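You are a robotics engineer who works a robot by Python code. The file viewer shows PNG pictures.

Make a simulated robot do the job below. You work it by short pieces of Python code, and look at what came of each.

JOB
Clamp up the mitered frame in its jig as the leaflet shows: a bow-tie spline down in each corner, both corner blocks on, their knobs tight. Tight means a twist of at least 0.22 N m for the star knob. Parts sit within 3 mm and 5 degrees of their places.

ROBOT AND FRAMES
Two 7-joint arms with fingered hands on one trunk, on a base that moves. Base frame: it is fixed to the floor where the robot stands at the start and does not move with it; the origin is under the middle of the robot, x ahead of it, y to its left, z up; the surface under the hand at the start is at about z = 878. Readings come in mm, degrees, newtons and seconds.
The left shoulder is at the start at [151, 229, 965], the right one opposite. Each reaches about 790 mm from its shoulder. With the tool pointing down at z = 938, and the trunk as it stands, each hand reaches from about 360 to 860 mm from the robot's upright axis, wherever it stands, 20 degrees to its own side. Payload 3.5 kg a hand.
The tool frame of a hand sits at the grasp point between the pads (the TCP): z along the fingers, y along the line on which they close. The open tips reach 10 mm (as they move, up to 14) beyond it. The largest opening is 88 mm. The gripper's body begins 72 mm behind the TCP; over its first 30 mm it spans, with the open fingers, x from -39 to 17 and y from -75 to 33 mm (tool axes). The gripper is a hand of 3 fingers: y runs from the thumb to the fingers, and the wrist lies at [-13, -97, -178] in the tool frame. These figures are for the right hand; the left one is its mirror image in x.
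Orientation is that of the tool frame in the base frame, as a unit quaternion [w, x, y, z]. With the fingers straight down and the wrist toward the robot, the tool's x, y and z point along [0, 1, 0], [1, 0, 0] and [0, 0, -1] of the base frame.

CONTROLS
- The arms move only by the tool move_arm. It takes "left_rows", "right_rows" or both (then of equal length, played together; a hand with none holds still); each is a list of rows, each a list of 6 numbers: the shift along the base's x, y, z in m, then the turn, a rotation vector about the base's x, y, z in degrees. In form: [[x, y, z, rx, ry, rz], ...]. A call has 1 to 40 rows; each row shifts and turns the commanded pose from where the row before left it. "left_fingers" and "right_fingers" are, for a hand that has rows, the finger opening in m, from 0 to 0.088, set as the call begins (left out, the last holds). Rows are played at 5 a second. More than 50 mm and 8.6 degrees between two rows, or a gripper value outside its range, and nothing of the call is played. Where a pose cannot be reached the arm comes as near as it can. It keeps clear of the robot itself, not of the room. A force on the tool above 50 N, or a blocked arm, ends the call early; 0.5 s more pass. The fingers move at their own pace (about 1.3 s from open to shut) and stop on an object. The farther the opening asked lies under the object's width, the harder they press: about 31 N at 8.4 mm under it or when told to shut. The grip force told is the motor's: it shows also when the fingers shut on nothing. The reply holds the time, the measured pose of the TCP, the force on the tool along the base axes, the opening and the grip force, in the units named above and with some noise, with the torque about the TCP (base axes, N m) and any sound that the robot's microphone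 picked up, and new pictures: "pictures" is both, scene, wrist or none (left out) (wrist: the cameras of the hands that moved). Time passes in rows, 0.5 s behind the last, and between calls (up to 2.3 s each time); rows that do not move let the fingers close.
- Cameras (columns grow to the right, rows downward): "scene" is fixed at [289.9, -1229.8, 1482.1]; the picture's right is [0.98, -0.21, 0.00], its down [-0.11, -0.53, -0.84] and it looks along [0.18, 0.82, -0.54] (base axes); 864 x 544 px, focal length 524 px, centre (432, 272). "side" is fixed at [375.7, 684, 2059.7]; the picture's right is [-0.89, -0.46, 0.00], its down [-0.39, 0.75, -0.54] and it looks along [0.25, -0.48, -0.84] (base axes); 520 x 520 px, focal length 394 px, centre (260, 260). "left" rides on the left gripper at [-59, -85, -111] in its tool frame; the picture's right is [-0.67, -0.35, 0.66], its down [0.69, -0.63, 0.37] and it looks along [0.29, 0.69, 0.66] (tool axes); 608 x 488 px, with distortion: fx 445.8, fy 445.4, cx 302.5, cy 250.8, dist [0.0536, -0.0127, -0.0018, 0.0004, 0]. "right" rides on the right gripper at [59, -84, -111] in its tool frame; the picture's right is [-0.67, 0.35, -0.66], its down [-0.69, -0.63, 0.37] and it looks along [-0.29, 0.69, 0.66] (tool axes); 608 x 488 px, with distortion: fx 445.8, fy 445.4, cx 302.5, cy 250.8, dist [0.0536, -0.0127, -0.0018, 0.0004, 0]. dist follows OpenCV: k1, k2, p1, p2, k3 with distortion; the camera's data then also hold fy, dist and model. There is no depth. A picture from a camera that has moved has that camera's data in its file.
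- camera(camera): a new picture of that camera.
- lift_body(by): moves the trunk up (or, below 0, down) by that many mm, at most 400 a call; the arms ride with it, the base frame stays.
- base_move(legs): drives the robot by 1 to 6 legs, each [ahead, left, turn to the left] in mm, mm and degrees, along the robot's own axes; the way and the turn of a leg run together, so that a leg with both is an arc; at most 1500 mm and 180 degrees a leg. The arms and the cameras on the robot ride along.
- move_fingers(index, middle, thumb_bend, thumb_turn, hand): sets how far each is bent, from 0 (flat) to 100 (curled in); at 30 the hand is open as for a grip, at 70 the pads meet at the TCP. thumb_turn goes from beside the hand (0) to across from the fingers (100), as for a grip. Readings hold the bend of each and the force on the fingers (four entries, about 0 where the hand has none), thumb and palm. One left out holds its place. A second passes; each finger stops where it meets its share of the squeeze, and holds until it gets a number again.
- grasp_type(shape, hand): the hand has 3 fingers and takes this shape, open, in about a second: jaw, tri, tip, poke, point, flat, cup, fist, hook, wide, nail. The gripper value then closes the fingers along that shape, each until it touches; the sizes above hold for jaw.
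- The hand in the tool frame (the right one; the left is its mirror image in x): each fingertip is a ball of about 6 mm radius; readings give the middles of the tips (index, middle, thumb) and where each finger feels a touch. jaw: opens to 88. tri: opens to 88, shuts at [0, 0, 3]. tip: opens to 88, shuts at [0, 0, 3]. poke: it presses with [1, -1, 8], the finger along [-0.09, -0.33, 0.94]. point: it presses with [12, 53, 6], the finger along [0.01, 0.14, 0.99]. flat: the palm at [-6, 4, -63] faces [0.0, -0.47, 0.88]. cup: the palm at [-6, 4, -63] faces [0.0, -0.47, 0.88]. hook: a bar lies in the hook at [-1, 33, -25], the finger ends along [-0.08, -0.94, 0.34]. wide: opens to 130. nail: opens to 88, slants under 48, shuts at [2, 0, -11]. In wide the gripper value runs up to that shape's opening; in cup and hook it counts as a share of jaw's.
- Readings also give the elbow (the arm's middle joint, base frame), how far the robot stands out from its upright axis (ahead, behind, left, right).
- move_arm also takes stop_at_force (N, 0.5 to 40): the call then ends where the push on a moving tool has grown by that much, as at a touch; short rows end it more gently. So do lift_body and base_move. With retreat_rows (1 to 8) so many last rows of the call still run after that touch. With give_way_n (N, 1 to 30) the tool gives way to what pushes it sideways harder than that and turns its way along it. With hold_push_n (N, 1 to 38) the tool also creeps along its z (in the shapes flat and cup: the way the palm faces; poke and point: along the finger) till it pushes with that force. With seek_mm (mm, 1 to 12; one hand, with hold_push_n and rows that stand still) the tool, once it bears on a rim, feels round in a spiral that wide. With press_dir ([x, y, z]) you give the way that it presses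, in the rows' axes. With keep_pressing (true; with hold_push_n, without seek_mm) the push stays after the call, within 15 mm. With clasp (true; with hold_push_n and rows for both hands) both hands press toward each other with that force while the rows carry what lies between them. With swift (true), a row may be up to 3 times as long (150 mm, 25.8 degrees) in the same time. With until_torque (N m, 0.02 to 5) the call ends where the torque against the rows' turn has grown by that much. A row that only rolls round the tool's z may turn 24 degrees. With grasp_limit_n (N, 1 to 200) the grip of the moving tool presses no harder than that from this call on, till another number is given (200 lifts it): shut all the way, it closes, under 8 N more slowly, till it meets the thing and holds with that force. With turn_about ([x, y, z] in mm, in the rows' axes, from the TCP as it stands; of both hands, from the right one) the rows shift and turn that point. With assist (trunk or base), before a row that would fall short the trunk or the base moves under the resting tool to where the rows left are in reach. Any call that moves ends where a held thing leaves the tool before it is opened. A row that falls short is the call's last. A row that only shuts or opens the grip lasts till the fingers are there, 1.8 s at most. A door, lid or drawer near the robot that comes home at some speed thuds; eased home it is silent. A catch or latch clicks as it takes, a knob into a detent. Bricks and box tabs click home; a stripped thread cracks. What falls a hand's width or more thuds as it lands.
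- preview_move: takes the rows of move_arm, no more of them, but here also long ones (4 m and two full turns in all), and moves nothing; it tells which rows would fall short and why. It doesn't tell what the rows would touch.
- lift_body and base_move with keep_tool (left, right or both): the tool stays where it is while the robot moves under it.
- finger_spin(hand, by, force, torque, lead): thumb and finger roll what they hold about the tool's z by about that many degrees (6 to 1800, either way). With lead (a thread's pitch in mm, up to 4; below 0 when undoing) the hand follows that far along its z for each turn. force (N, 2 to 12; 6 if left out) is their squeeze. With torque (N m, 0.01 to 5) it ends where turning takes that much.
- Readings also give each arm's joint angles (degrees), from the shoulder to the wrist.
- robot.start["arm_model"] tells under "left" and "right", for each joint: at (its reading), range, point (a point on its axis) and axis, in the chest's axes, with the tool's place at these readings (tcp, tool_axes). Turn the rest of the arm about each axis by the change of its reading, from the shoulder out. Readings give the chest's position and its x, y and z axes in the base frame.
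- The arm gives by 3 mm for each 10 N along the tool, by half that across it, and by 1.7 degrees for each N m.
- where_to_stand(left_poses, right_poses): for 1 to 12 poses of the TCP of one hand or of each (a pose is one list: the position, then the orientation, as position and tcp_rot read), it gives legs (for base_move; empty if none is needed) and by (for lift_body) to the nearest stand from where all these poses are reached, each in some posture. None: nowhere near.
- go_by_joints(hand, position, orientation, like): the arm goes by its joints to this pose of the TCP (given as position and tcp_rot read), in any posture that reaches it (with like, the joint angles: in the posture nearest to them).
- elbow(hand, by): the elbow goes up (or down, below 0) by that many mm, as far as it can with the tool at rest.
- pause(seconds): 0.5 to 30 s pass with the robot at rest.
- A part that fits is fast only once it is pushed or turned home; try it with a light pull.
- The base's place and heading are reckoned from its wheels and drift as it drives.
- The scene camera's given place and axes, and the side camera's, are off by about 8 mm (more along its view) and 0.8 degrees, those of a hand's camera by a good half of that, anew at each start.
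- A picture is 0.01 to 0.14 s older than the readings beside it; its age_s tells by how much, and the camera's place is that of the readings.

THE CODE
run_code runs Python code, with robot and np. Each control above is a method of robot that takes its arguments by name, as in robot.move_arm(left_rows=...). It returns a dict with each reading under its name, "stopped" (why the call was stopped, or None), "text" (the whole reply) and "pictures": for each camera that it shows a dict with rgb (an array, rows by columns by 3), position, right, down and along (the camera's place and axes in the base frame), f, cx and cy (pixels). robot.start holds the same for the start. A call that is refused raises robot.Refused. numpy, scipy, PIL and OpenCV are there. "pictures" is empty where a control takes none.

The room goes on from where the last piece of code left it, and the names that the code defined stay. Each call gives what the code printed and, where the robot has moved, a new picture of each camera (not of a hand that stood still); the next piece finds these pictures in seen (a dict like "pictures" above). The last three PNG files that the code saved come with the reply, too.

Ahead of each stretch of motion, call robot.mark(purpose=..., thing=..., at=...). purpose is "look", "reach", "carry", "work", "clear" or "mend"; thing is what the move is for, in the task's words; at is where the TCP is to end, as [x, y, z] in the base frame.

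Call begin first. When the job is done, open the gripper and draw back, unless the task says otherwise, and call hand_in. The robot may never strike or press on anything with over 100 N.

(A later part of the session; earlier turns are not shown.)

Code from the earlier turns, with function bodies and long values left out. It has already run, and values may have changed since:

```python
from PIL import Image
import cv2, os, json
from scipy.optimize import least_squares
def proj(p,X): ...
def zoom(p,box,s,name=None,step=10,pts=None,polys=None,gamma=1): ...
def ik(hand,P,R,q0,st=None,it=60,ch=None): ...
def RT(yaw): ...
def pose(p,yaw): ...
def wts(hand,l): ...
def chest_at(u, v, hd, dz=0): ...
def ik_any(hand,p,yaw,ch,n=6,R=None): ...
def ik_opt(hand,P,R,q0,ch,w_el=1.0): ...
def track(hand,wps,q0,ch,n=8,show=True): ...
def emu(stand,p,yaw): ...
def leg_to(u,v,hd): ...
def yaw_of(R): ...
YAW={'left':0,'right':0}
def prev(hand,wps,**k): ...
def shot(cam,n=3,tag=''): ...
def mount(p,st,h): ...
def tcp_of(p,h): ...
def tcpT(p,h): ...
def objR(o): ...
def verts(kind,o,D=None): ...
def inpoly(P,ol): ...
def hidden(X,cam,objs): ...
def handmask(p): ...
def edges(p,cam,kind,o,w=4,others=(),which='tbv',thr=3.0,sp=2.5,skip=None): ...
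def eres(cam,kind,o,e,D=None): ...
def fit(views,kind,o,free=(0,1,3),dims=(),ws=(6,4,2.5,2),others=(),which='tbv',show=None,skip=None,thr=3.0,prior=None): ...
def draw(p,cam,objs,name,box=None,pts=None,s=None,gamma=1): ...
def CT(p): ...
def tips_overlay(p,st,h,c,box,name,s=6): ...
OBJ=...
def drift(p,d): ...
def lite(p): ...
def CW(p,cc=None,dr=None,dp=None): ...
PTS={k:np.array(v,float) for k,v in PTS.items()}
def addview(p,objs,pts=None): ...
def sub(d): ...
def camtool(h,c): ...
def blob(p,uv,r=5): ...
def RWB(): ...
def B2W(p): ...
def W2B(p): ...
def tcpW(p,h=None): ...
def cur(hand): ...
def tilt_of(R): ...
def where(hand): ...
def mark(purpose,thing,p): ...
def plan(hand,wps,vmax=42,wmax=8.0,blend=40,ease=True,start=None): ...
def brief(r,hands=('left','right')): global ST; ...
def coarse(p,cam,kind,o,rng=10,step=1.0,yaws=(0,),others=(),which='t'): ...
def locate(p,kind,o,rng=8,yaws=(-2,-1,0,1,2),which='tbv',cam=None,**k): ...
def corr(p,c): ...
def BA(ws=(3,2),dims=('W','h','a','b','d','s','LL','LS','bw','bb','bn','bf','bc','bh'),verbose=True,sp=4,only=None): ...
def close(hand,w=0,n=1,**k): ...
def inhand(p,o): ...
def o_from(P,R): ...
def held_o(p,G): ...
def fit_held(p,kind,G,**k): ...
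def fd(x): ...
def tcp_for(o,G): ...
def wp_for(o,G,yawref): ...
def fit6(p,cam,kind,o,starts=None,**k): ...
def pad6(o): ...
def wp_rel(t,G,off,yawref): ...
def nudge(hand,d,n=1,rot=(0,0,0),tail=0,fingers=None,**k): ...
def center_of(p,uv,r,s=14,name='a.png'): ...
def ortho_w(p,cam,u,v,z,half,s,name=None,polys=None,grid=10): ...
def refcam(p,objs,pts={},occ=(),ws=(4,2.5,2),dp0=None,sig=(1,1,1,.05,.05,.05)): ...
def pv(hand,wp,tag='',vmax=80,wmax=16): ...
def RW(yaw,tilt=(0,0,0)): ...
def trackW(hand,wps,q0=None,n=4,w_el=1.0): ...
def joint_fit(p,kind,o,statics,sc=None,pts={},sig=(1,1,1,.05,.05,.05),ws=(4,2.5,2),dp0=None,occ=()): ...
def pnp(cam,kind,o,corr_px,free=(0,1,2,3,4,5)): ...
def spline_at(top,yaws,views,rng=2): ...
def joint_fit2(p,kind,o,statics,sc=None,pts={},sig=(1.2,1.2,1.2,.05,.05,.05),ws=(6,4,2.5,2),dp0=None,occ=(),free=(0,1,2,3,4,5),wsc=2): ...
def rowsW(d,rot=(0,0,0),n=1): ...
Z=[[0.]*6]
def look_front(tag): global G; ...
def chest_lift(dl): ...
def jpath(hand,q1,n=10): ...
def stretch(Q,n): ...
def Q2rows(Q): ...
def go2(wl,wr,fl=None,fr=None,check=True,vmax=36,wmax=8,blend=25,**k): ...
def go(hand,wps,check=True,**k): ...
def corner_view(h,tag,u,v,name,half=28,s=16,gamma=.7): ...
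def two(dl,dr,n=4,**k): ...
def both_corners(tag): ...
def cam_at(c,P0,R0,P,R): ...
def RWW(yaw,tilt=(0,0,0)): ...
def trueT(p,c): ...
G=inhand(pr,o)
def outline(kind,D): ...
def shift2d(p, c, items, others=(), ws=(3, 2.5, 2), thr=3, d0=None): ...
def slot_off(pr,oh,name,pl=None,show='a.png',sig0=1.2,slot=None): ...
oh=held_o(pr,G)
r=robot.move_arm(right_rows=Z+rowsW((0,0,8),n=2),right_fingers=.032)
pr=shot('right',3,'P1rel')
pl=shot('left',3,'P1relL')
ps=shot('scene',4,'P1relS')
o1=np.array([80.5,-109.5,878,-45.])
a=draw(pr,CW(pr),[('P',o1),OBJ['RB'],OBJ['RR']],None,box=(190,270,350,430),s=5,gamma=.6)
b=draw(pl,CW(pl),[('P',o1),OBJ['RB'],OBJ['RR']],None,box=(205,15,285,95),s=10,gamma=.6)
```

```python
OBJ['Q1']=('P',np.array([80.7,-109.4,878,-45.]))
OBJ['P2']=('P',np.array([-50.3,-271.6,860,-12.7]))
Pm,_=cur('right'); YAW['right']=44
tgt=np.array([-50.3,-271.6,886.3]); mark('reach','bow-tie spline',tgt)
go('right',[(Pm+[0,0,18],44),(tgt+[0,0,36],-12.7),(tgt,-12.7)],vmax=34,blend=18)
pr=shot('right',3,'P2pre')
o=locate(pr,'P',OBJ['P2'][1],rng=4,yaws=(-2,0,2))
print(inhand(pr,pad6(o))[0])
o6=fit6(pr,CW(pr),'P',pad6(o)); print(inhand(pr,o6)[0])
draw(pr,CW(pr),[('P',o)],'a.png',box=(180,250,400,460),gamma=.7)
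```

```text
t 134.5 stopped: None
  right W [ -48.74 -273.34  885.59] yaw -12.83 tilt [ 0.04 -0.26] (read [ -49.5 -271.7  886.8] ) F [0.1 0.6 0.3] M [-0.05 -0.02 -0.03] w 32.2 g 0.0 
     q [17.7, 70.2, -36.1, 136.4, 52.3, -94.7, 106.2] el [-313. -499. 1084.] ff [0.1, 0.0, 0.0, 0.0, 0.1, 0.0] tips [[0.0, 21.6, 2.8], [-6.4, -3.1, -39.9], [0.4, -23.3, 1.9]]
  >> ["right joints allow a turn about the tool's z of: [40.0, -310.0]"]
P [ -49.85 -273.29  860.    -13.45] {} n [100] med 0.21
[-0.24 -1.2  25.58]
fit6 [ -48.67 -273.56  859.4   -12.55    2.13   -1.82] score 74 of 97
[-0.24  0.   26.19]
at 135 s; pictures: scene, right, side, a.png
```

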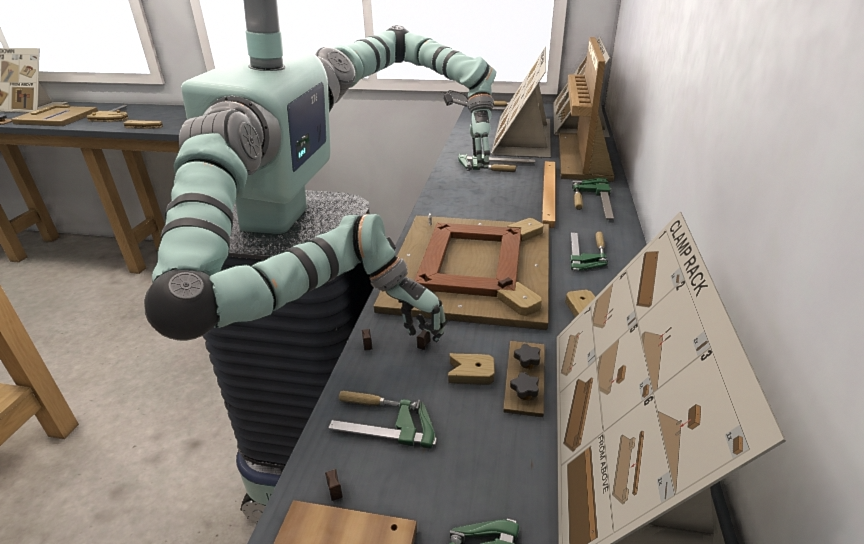

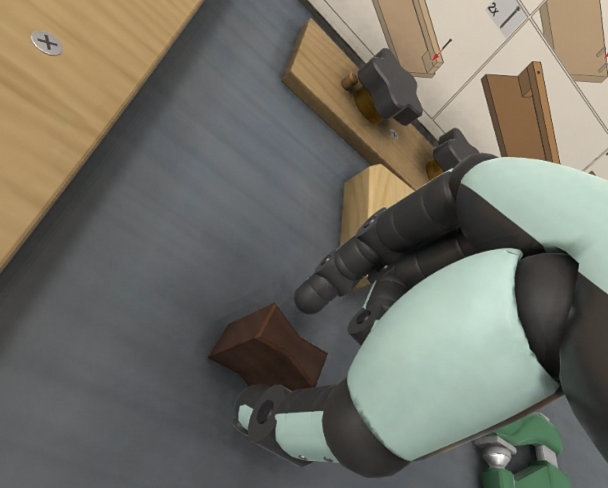

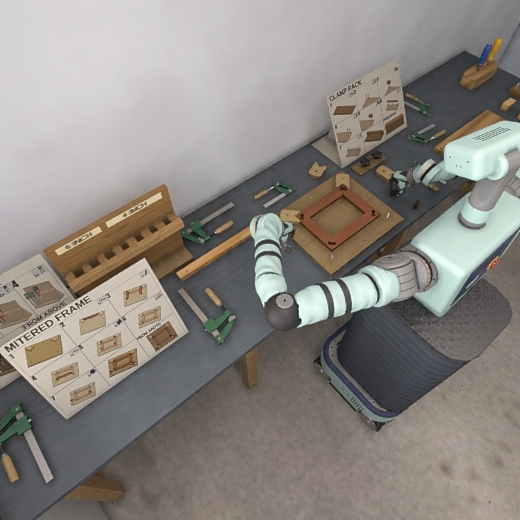

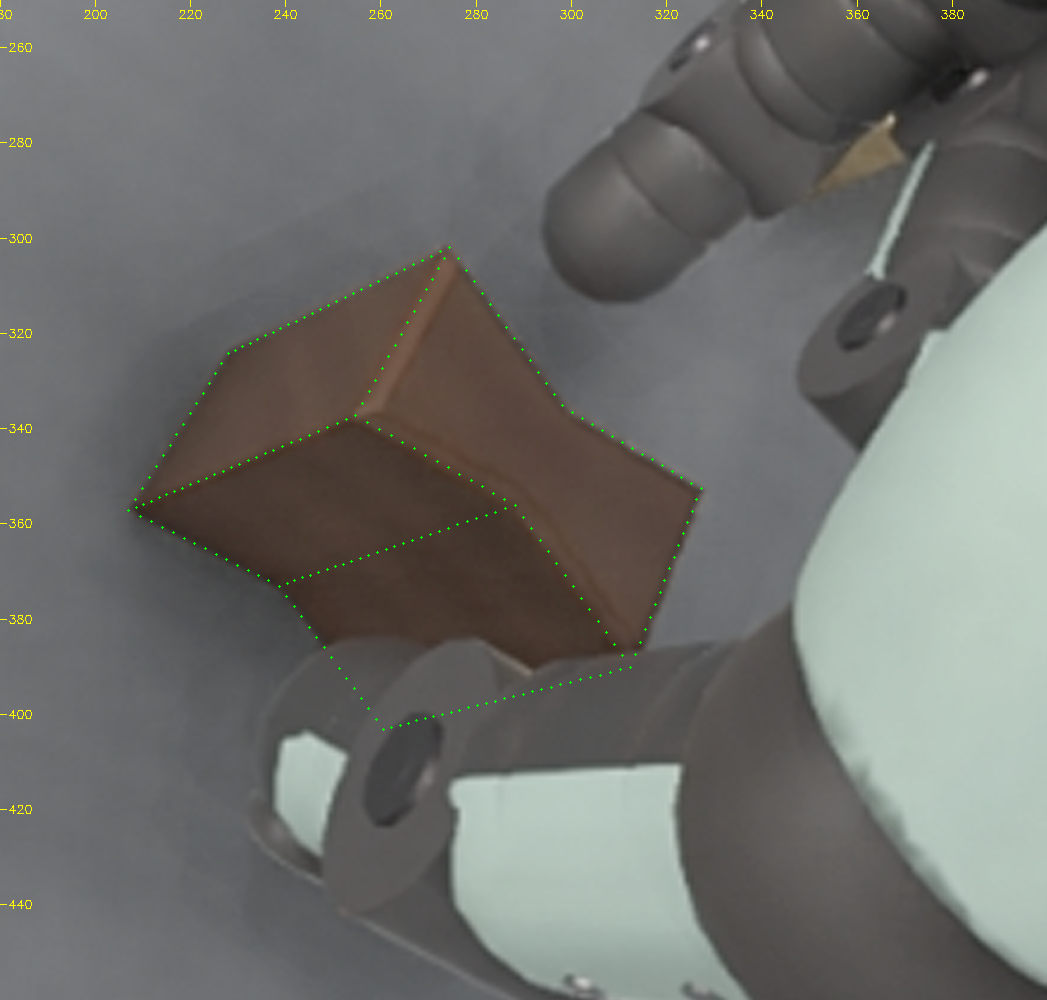

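```python
prK=pr
r=robot.move_arm(right_rows=Z,right_fingers=0,grasp_limit_n=7); brief(r,('right',))
pr=shot('right',3,'P2held')
o=fit([(pr,CW(pr))],'P',o,ws=(4,2.5,2,1.5)); print(inhand(pr,pad6(o))[0])
o6=fit6(pr,CW(pr),'P',pad6(o)); print(inhand(pr,o6)[0])
draw(pr,CW(pr),[('P',o)],'a.png',box=(180,250,400,460),gamma=.7)
zoom(prK,(270,10,490,230),5,'b.png',gamma=.7)
```

```text
t 136.4 stopped: None
  right W [ -48.89 -273.15  885.67] yaw -12.77 tilt [ 0.03 -0.23] (read [ -49.7 -271.6  886.9] ) F [ 0.1  1.  -0.3] M [-0.01  0.01  0.  ] w 4.5 g 6.9 
     q [17.8, 70.2, -36.1, 136.4, 52.3, -94.7, 106.1] el [-313. -499. 1084.] ff [6.3, 0.1, 0.1, 0.1, 6.4, 0.0] tips [[2.7, 7.4, 4.4], [-6.8, -2.4, -44.5], [-0.2, -10.4, 1.8]]
  >> ["right joints allow a turn about the tool's z of: [40.0, -310.0]"]
P [ -49.09 -273.35  860.     -8.53] {} n [58] med 0.11
[-0.27 -0.26 25.67]
fit6 [ -53.67 -269.35  864.38  -10.13    4.94    5.48] score 59 of 61
[ 2.63 -5.58 21.27]
at 136 s; pictures: scene, right, side, a.png, b.png
```

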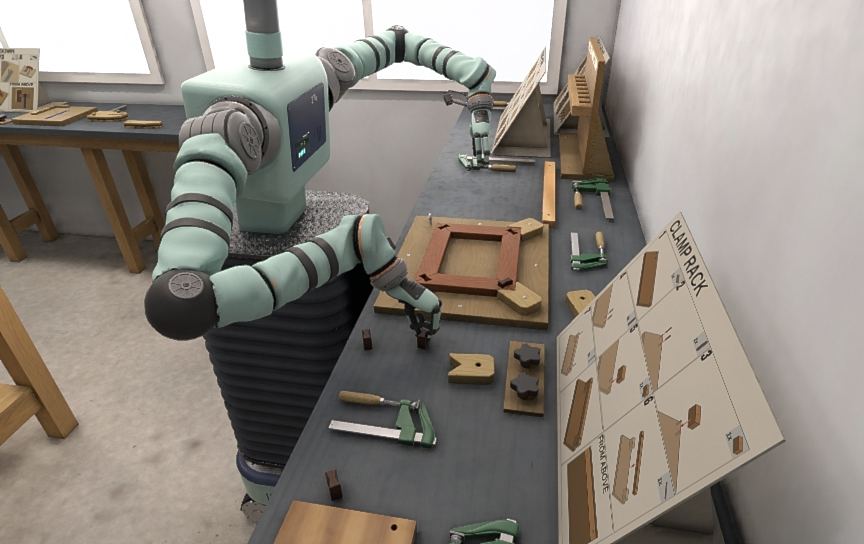

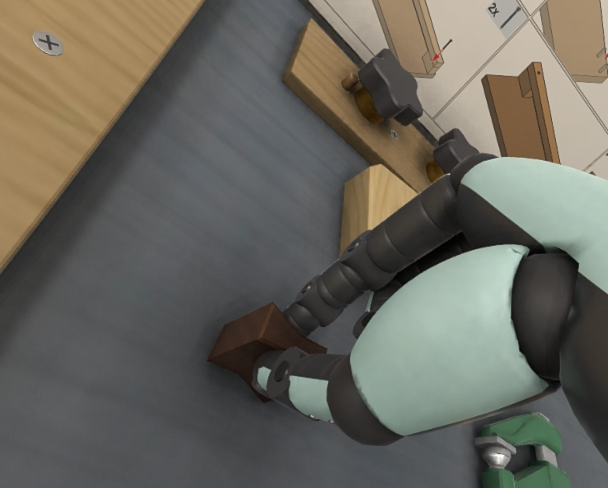

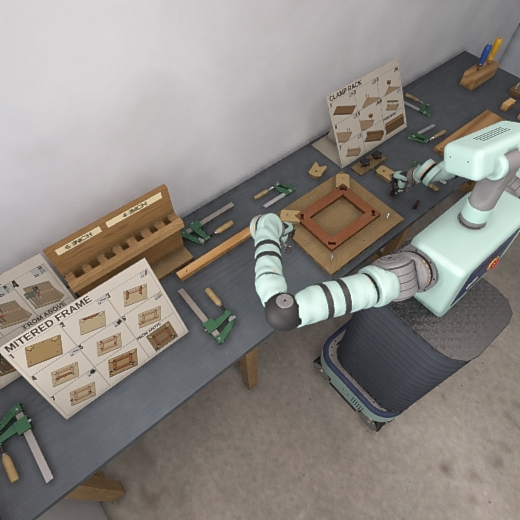

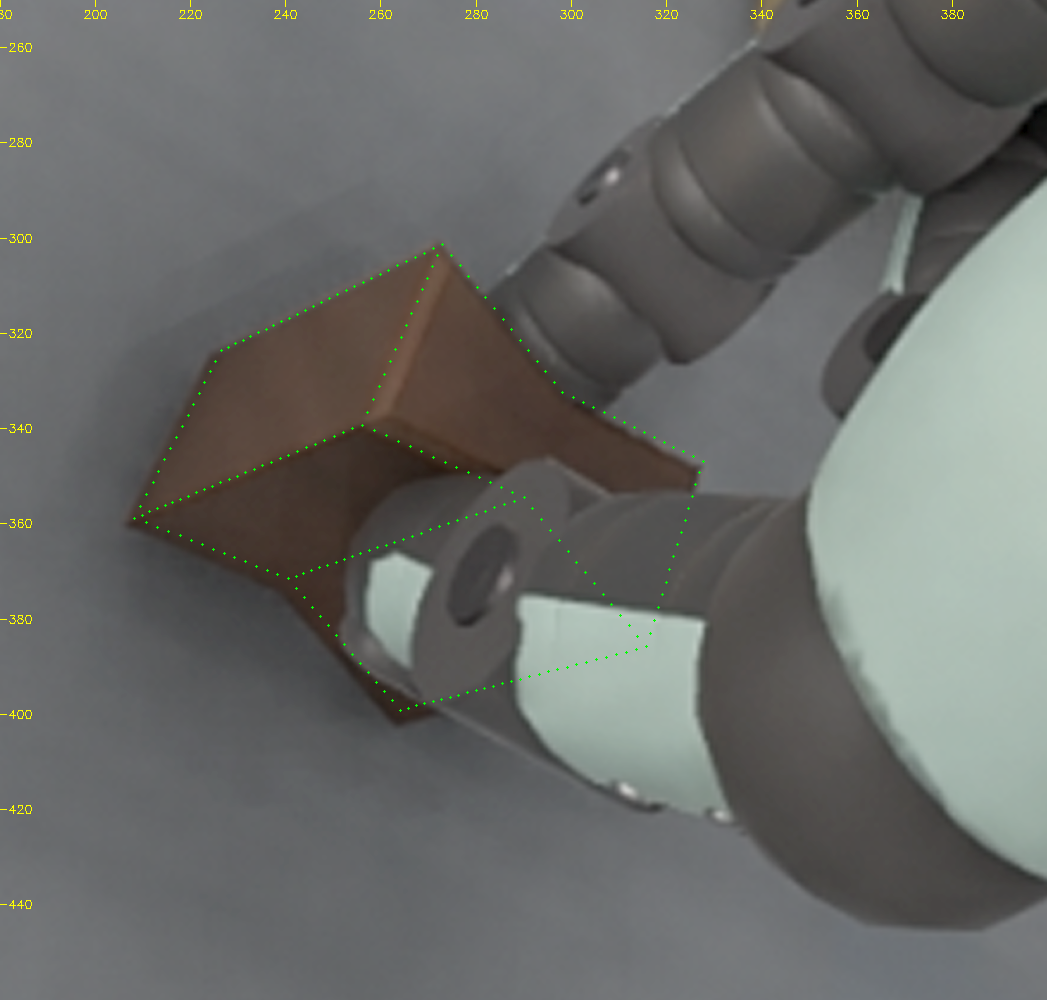

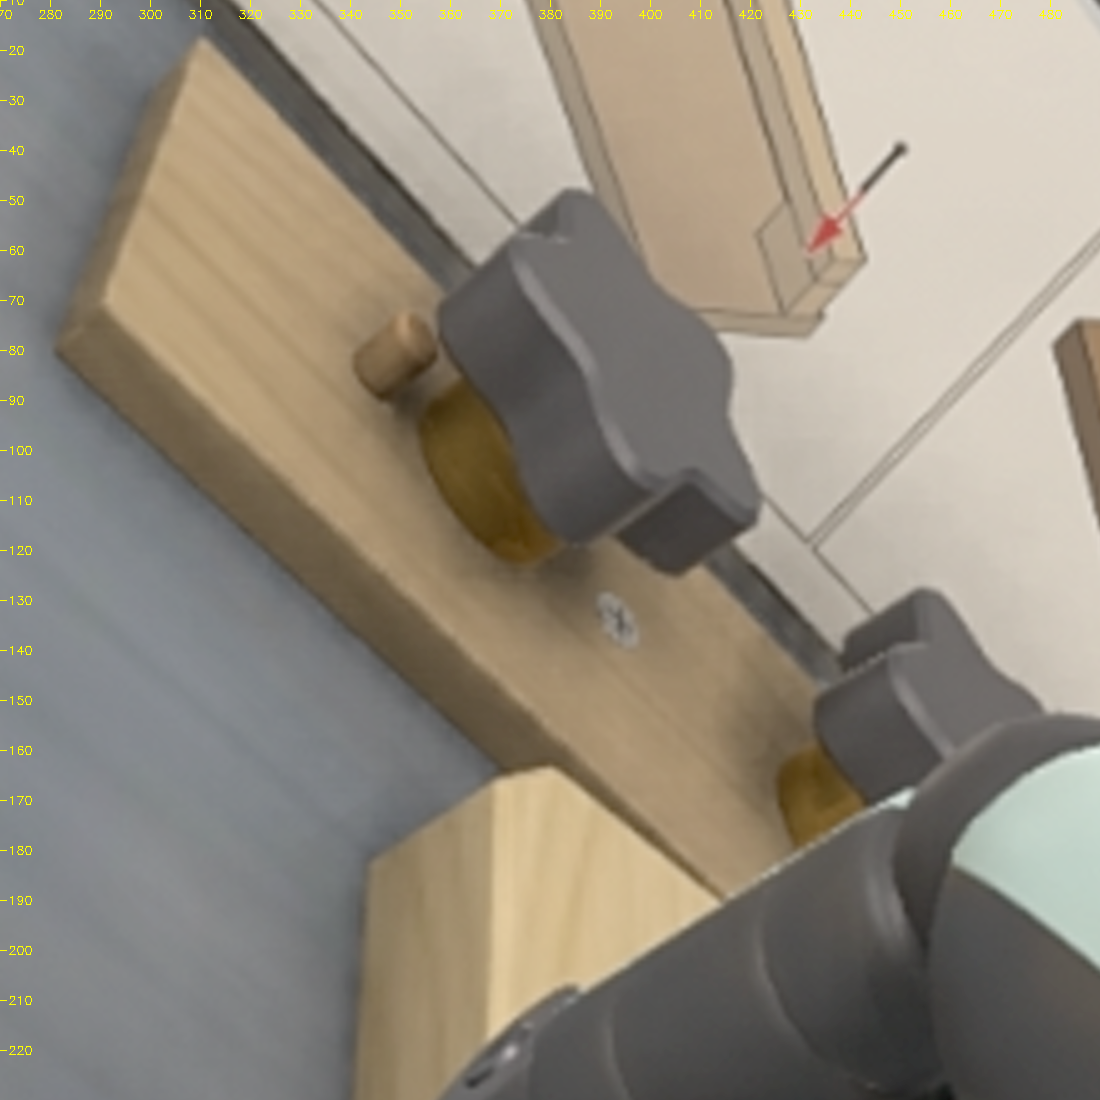

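```python
_hm0=globals().get('_hm0',handmask)
def handmask(p):
    return p['hm'] if 'hm' in p else _hm0(p)
def mk_mask(polys):
    m=np.zeros((488,608),np.uint8)
    for q in polys: cv2.fillPoly(m,[np.array(q,np.int32)],1)
    return m>0
HMW=mk_mask([[(248,383),(252,360),(264,348),(286,346),(292,343),(312,350),(345,350),(350,250),(607,150),(607,487),(330,487),(270,402),(256,394)]])
def fitheld(p,G0,zprior=None,hm=None,ws=(4,3,2,1.5,1.5),which='tbv',others=(),sz=.3,show=None,skip=None):
    # pose of the held spline in the tool frame
    if hm is not None: p['hm']=hm
    c=CW(p); o=pad6(held_o(p,G0)); P,R=tcpW(p); zp=G0[0][2] if zprior is None else zprior
    for w in ws:
        e=edges(p,c,'P',o,w,others,which,thr=2.5,sp=1.5,skip=skip)
        def f(x): return np.r_[eres(c,'P',x,e),np.full(30,((R.T@(x[:3]-P))[2]-zp)/sz*.1)]
        sl=least_squares(f,o,loss='cauchy',f_scale=max(.3,w/6)); o=sl.x
    G=inhand(p,o); M=G[1]
    print('held',o,'G',G[0],'axis in tool',np.degrees(M[:2,2]),'n',len(e),'med %.2f'%np.median(np.abs(sl.fun[:-30])),'inl %.2f'%np.mean(np.abs(sl.fun[:-30])<.6))
    if show: draw(p,c,[('P',o)],show,pts=e[:,3:5],gamma=.6)
    return o,G
op=pnp(CW(pr),'P',pad6(o),{1:(273.5,301.3),2:(256,339.7),5:(327.3,348.5),7:(225,323.7),8:(206.3,360),9:(238.5,374),10:(263.7,402.3)},free=(0,1,3,4,5))
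oh,G=fitheld(pr,inhand(pr,op),zprior=25.4,hm=HMW,show='a.png')
```

```text
pnp [ -49.98 -273.06  860.     -9.39    0.64    1.17] 1.503026346923889
held [ -50.38 -272.28  860.42   -8.86    1.45    1.78] G [ 0.49 -1.75 25.25] axis in tool [-0.95  2.28] n 208 med 0.16 inl 0.90
at 136 s; pictures: a.png
```

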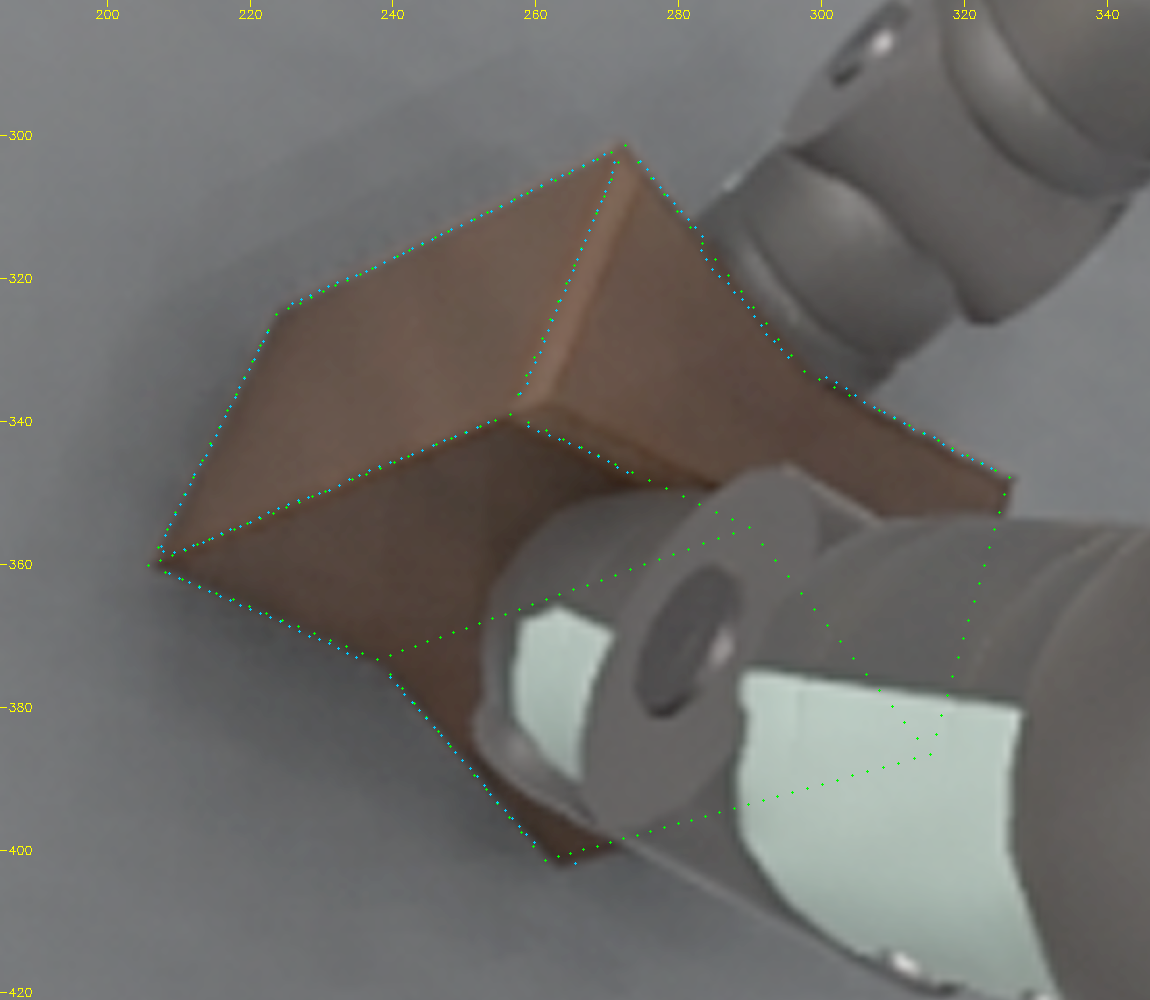

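```python
Pm,_=cur('right'); YAW['right']=-12.8
w=wp_for(np.array([80.5,110.5,901,45,0,0.]),G,45); print(w)
mark('carry','bow-tie spline',w[0])
go('right',[(Pm+[0,0,54],-12.8),(w[0]+[0,0,18],w[1],w[2]),w],vmax=38,blend=20)
pr=shot('right',3,'P2hov'); pl=shot('left',3,'P2hovL')
oh,G1=fitheld(pr,G,hm=HMW,show='b.png',ws=(3,2,1.5,1.5))
```

```text
(array([ 81.1 , 110.94, 926.3 ]), np.float64(41.10529108232212), array([ 0.78, -2.34, -0.02]))
t 139.9 stopped: None
  right W [ 78.72 113.81 927.16] yaw 40.98 tilt [ 0.67 -2.38] (read [ 79.4 113.4 928.1] ) F [-0.1  0.8  0.2] M [0.   0.02 0.04] w 4.4 g 7.2 
     q [64.6, 15.7, -55.4, 85.8, 59.9, -80.8, 56.0] el [-106. -224. 1064.] ff [7.1, 0.1, 0.0, 0.0, 7.1, 0.0] tips [[0.6, 5.9, 3.8], [-7.4, -0.9, -50.7], [0.9, -11.0, 2.5]]
  >> ["right joints allow a turn about the tool's z of: [80.0, -90.0]"]
held [ 77.17 113.16 902.07  42.63  -0.06   0.69] G [ 0.99 -2.58 24.99] axis in tool [-1.46  2.8 ] n 212 med 0.23 inl 0.79
at 140 s; pictures: scene, right, side, b.png
```

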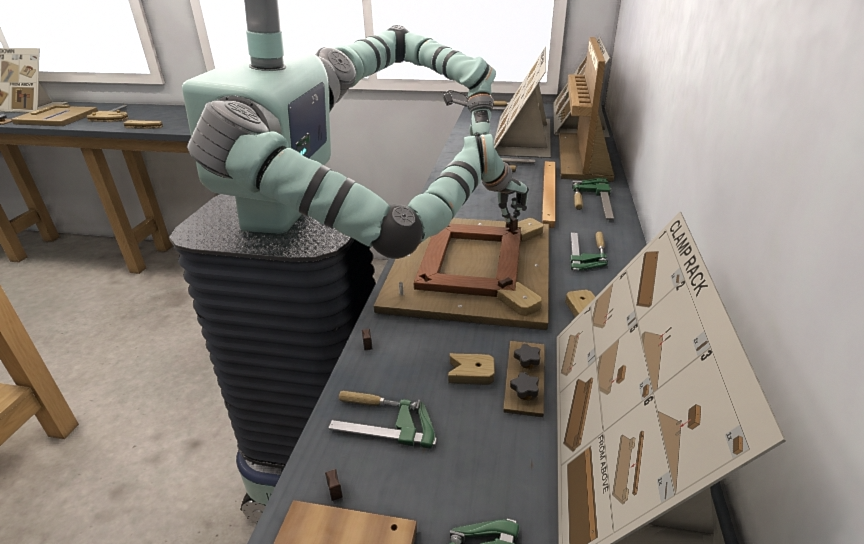

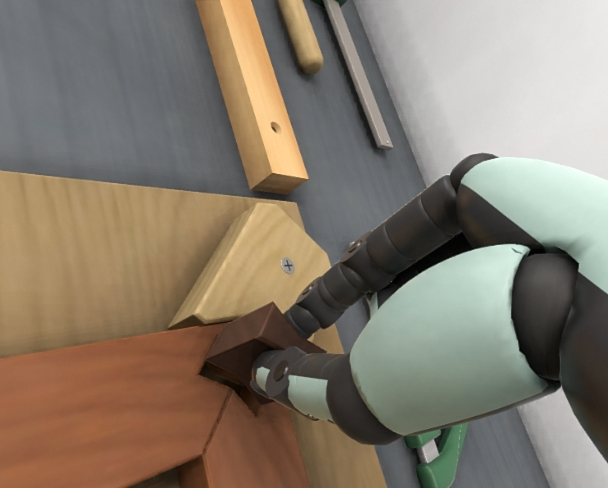

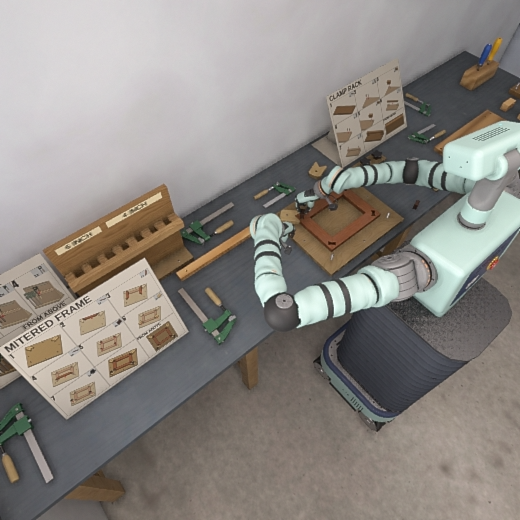

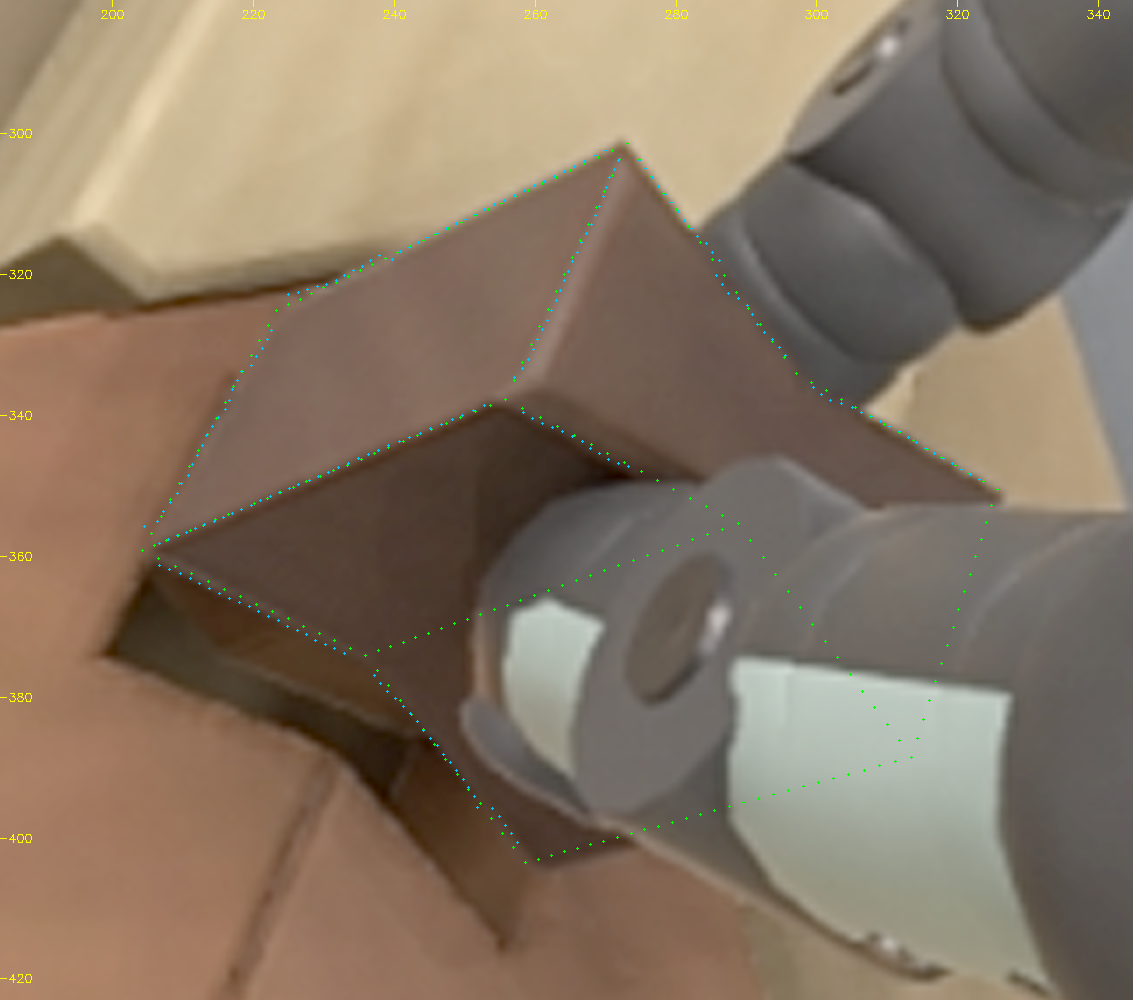

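```python
G=G1; del pr['hm']
pr['hm']=HMW|_hm0(pr)
c=CW(pr); uv=proj(c,PTS['BL']); print(uv); a=center_of(pr,uv,14,name=None)
c2=refcam(pr,['J','FL','RL','RB'],{'BL':blob(pr,uv,9)},occ=[('P',oh)],ws=(5,3,2))
print(trueT(pr,c2)[0],tcpW(pr)[0])
draw(pr,c2,[OBJ[k] for k in('J','FL','RL','RB')]+[('P',oh)],'b.png',box=(100,170,400,488))
off=slot_off(pr,oh,'BL',None)
draw(pl,CW(pl),[('P',oh),OBJ['RB'],OBJ['RL']],'c.png',box=(200,130,330,250),gamma=.7)
```

```text
[290.03 264.45]
refcam shift [ 1.73  0.31 -0.36] rot [0.02 0.08 0.1 ] n [3, 116, 66, 52] {'BL': [0.2, 0.0]}
[ 80.61 113.9  926.94] [ 78.72 113.81 927.16]
right spline [-0.02 -0.02] 126 0.18 slot [0.16 1.14] 59 0.22
  one view: foot - slot [-2.45  2.88  6.77]
  foot - slot [-2.45  2.88  6.77] res [0.74 0.18 0.58 0.02 0.12] yaw -2.370867456977386 tilt [-0.06  0.69]
at 140 s; pictures: b.png, a.png, c.png
```

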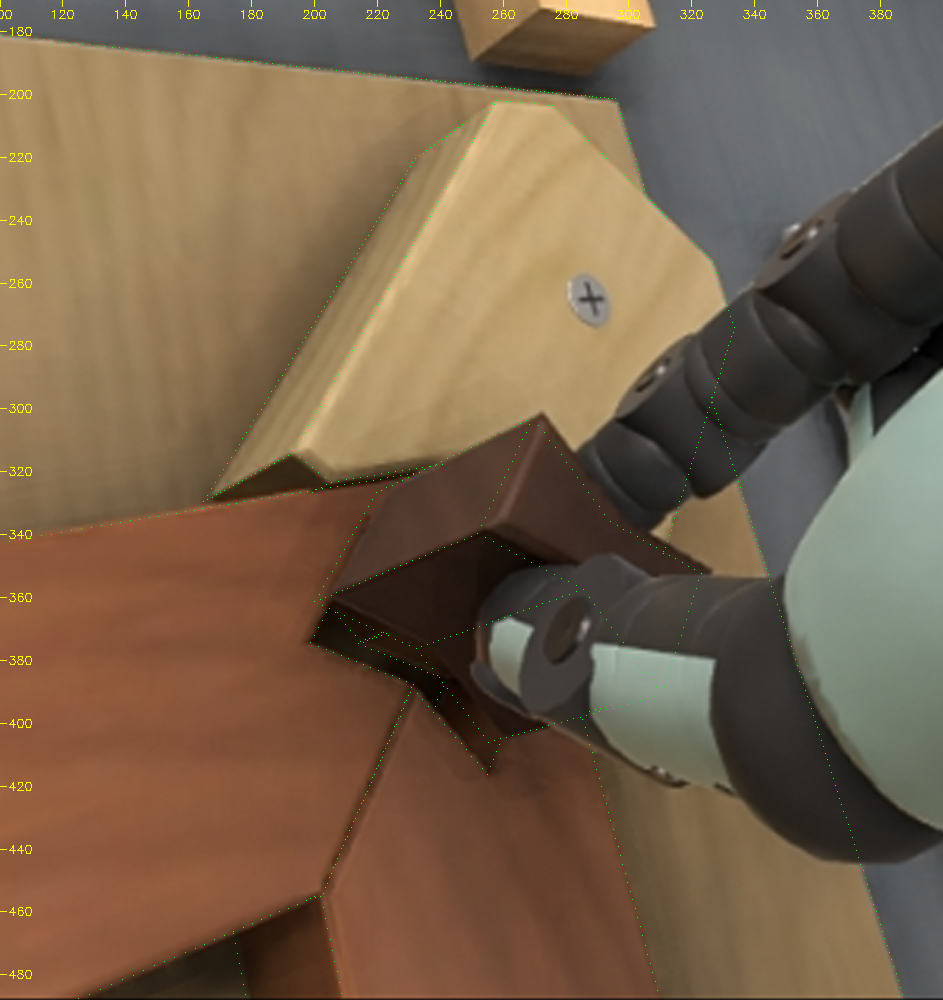

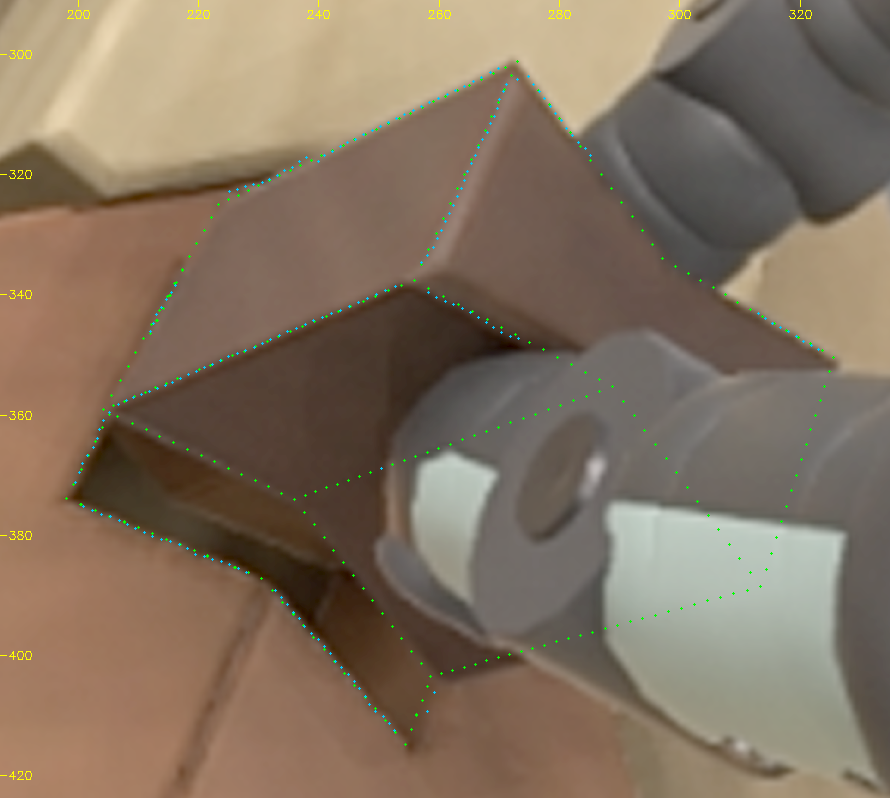

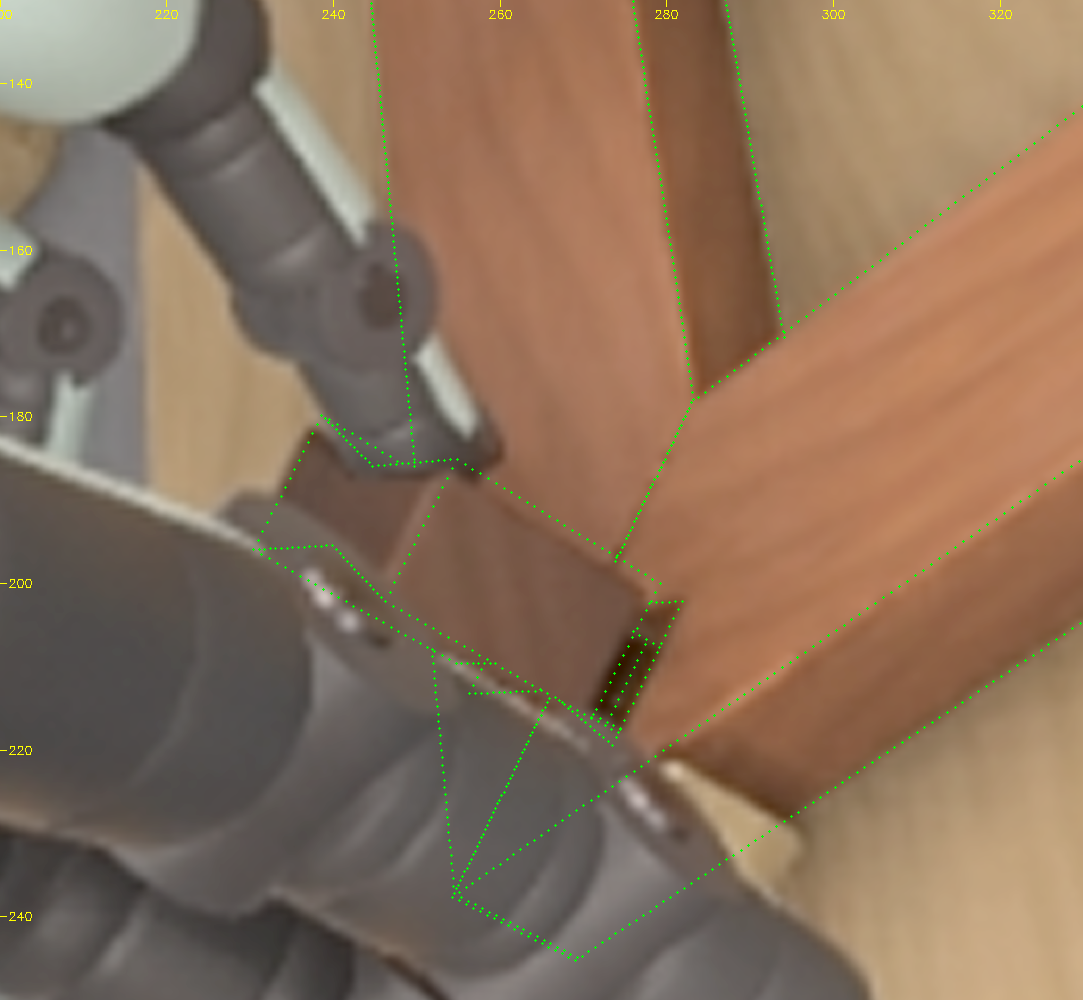

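```python
HML=mk_mask([[(150,160),(200,180),(250,203),(275,217),(305,232),(320,300),(150,300)],[(200,120),(245,150),(264,184),(254,189),(240,187),(200,150)]])
pl['hm']=HML
off=slot_off(pr,oh,'BL',pl)
```

```text
right spline [-0.02 -0.02] 126 0.18 slot [0.16 1.14] 59 0.22
  one view: foot - slot [-2.45  2.88  6.77]
left spline [-0.96 -1.02] 39 0.29 slot [-0.46 -0.07] 12 0.02
  foot - slot [-2.74  2.86  7.13] res [ 0.5   0.16  0.88  0.07  0.21 -0.27 -0.06] yaw -2.370867456977386 tilt [-0.06  0.69]
at 140 s; pictures: a.png
```

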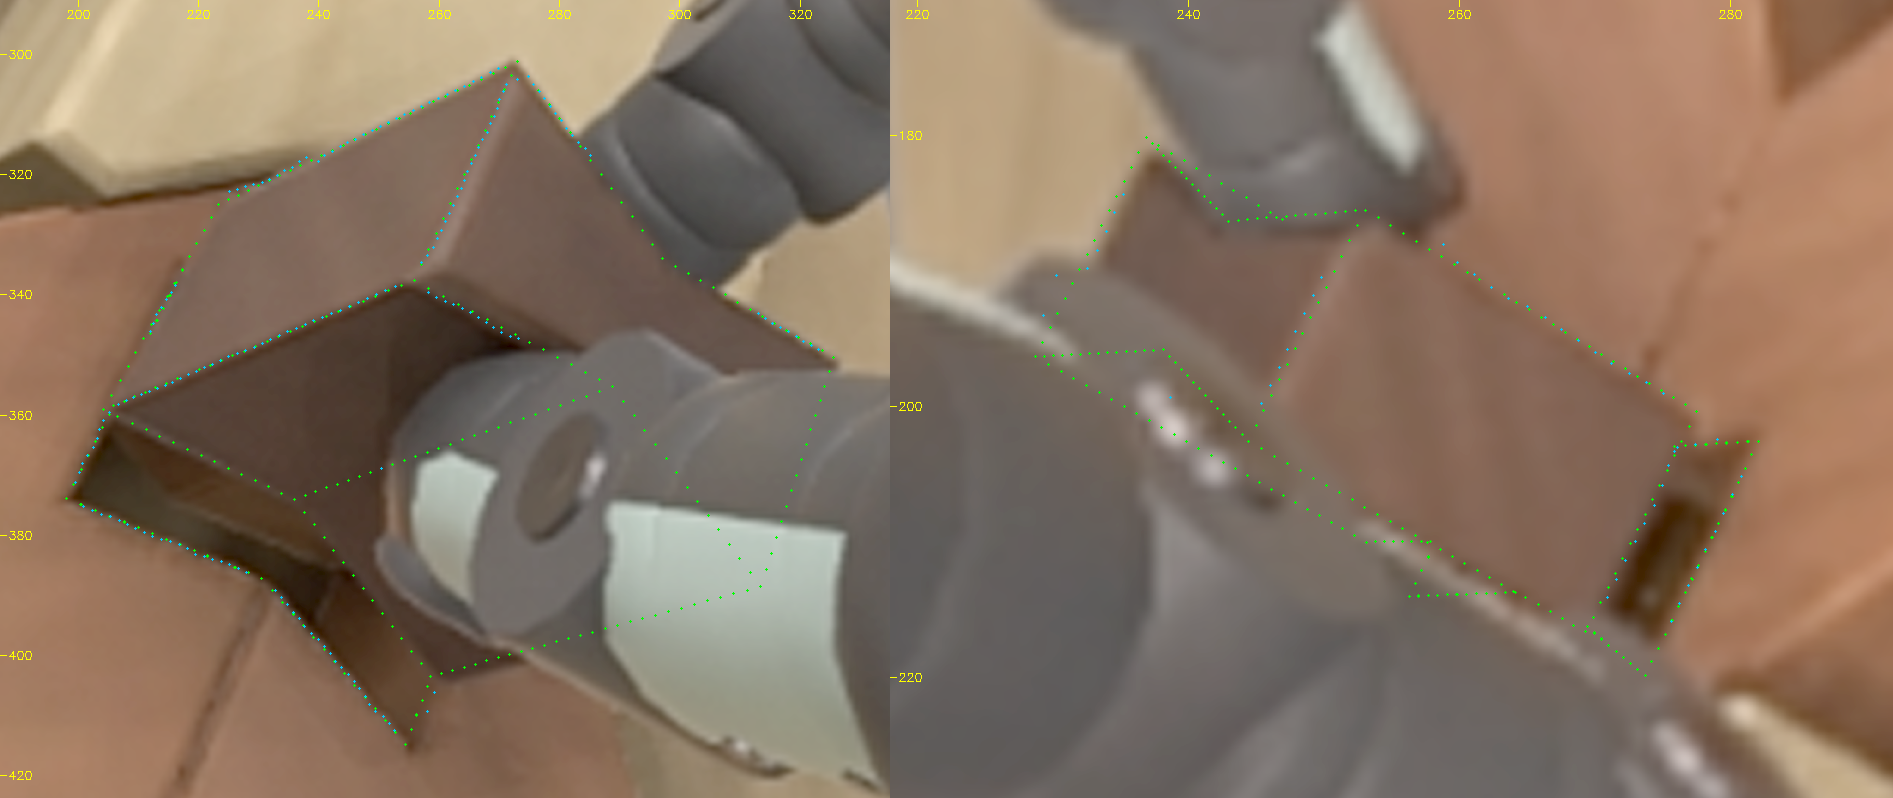

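```python
nudge('right',(2.2,-2.7,-3.8),n=2,rot=(0,-.5,2.3),tail=1)
pr=shot('right',3,'P2hov2'); pl=shot('left',3,'P2hov2L')
HML=mk_mask([[(150,160),(200,180),(250,203),(275,217),(305,232),(320,300),(150,300)],[(200,120),(249,150),(268,185),(258,191),(242,189),(200,150)]])
pl['hm']=HML; pr['hm']=HMW
oh=held_o(pr,G); off=slot_off(pr,oh,'BL',pl)
```

```text
t 141.4 stopped: None
  right W [ 81.18 110.14 923.26] yaw 43.46 tilt [ 0.68 -2.59] (read [ 81.7 109.9 924.7] ) F [-0.  -0.7 -0. ] M [-0.01 -0.01 -0.01] w 4.4 g 7.2 
     q [64.3, 16.5, -55.5, 85.6, 60.7, -78.6, 52.1] el [-109. -230. 1062.] ff [7.2, 0.0, 0.0, 0.1, 7.1, 0.0] tips [[0.6, 5.9, 3.8], [-7.4, -0.9, -50.7], [0.9, -11.0, 2.5]]
  >> ["right joints allow a turn about the tool's z of: [80.0, -80.0]"]
right spline [0.02 0.  ] 148 0.29 slot [0.22 0.52] 67 0.25
  one view: foot - slot [-0.37 -0.87  2.49]
left spline [-0.54 -0.64] 36 0.2 slot [-0.73 -0.13] 11 0.04
  foot - slot [-0.86 -0.95  3.06] res [-0.1   0.14  0.74  0.08  0.3  -0.57 -0.26] yaw 0.10037236892188872 tilt [-0.18  0.45]
at 141 s; pictures: scene, right, side, a.png
```

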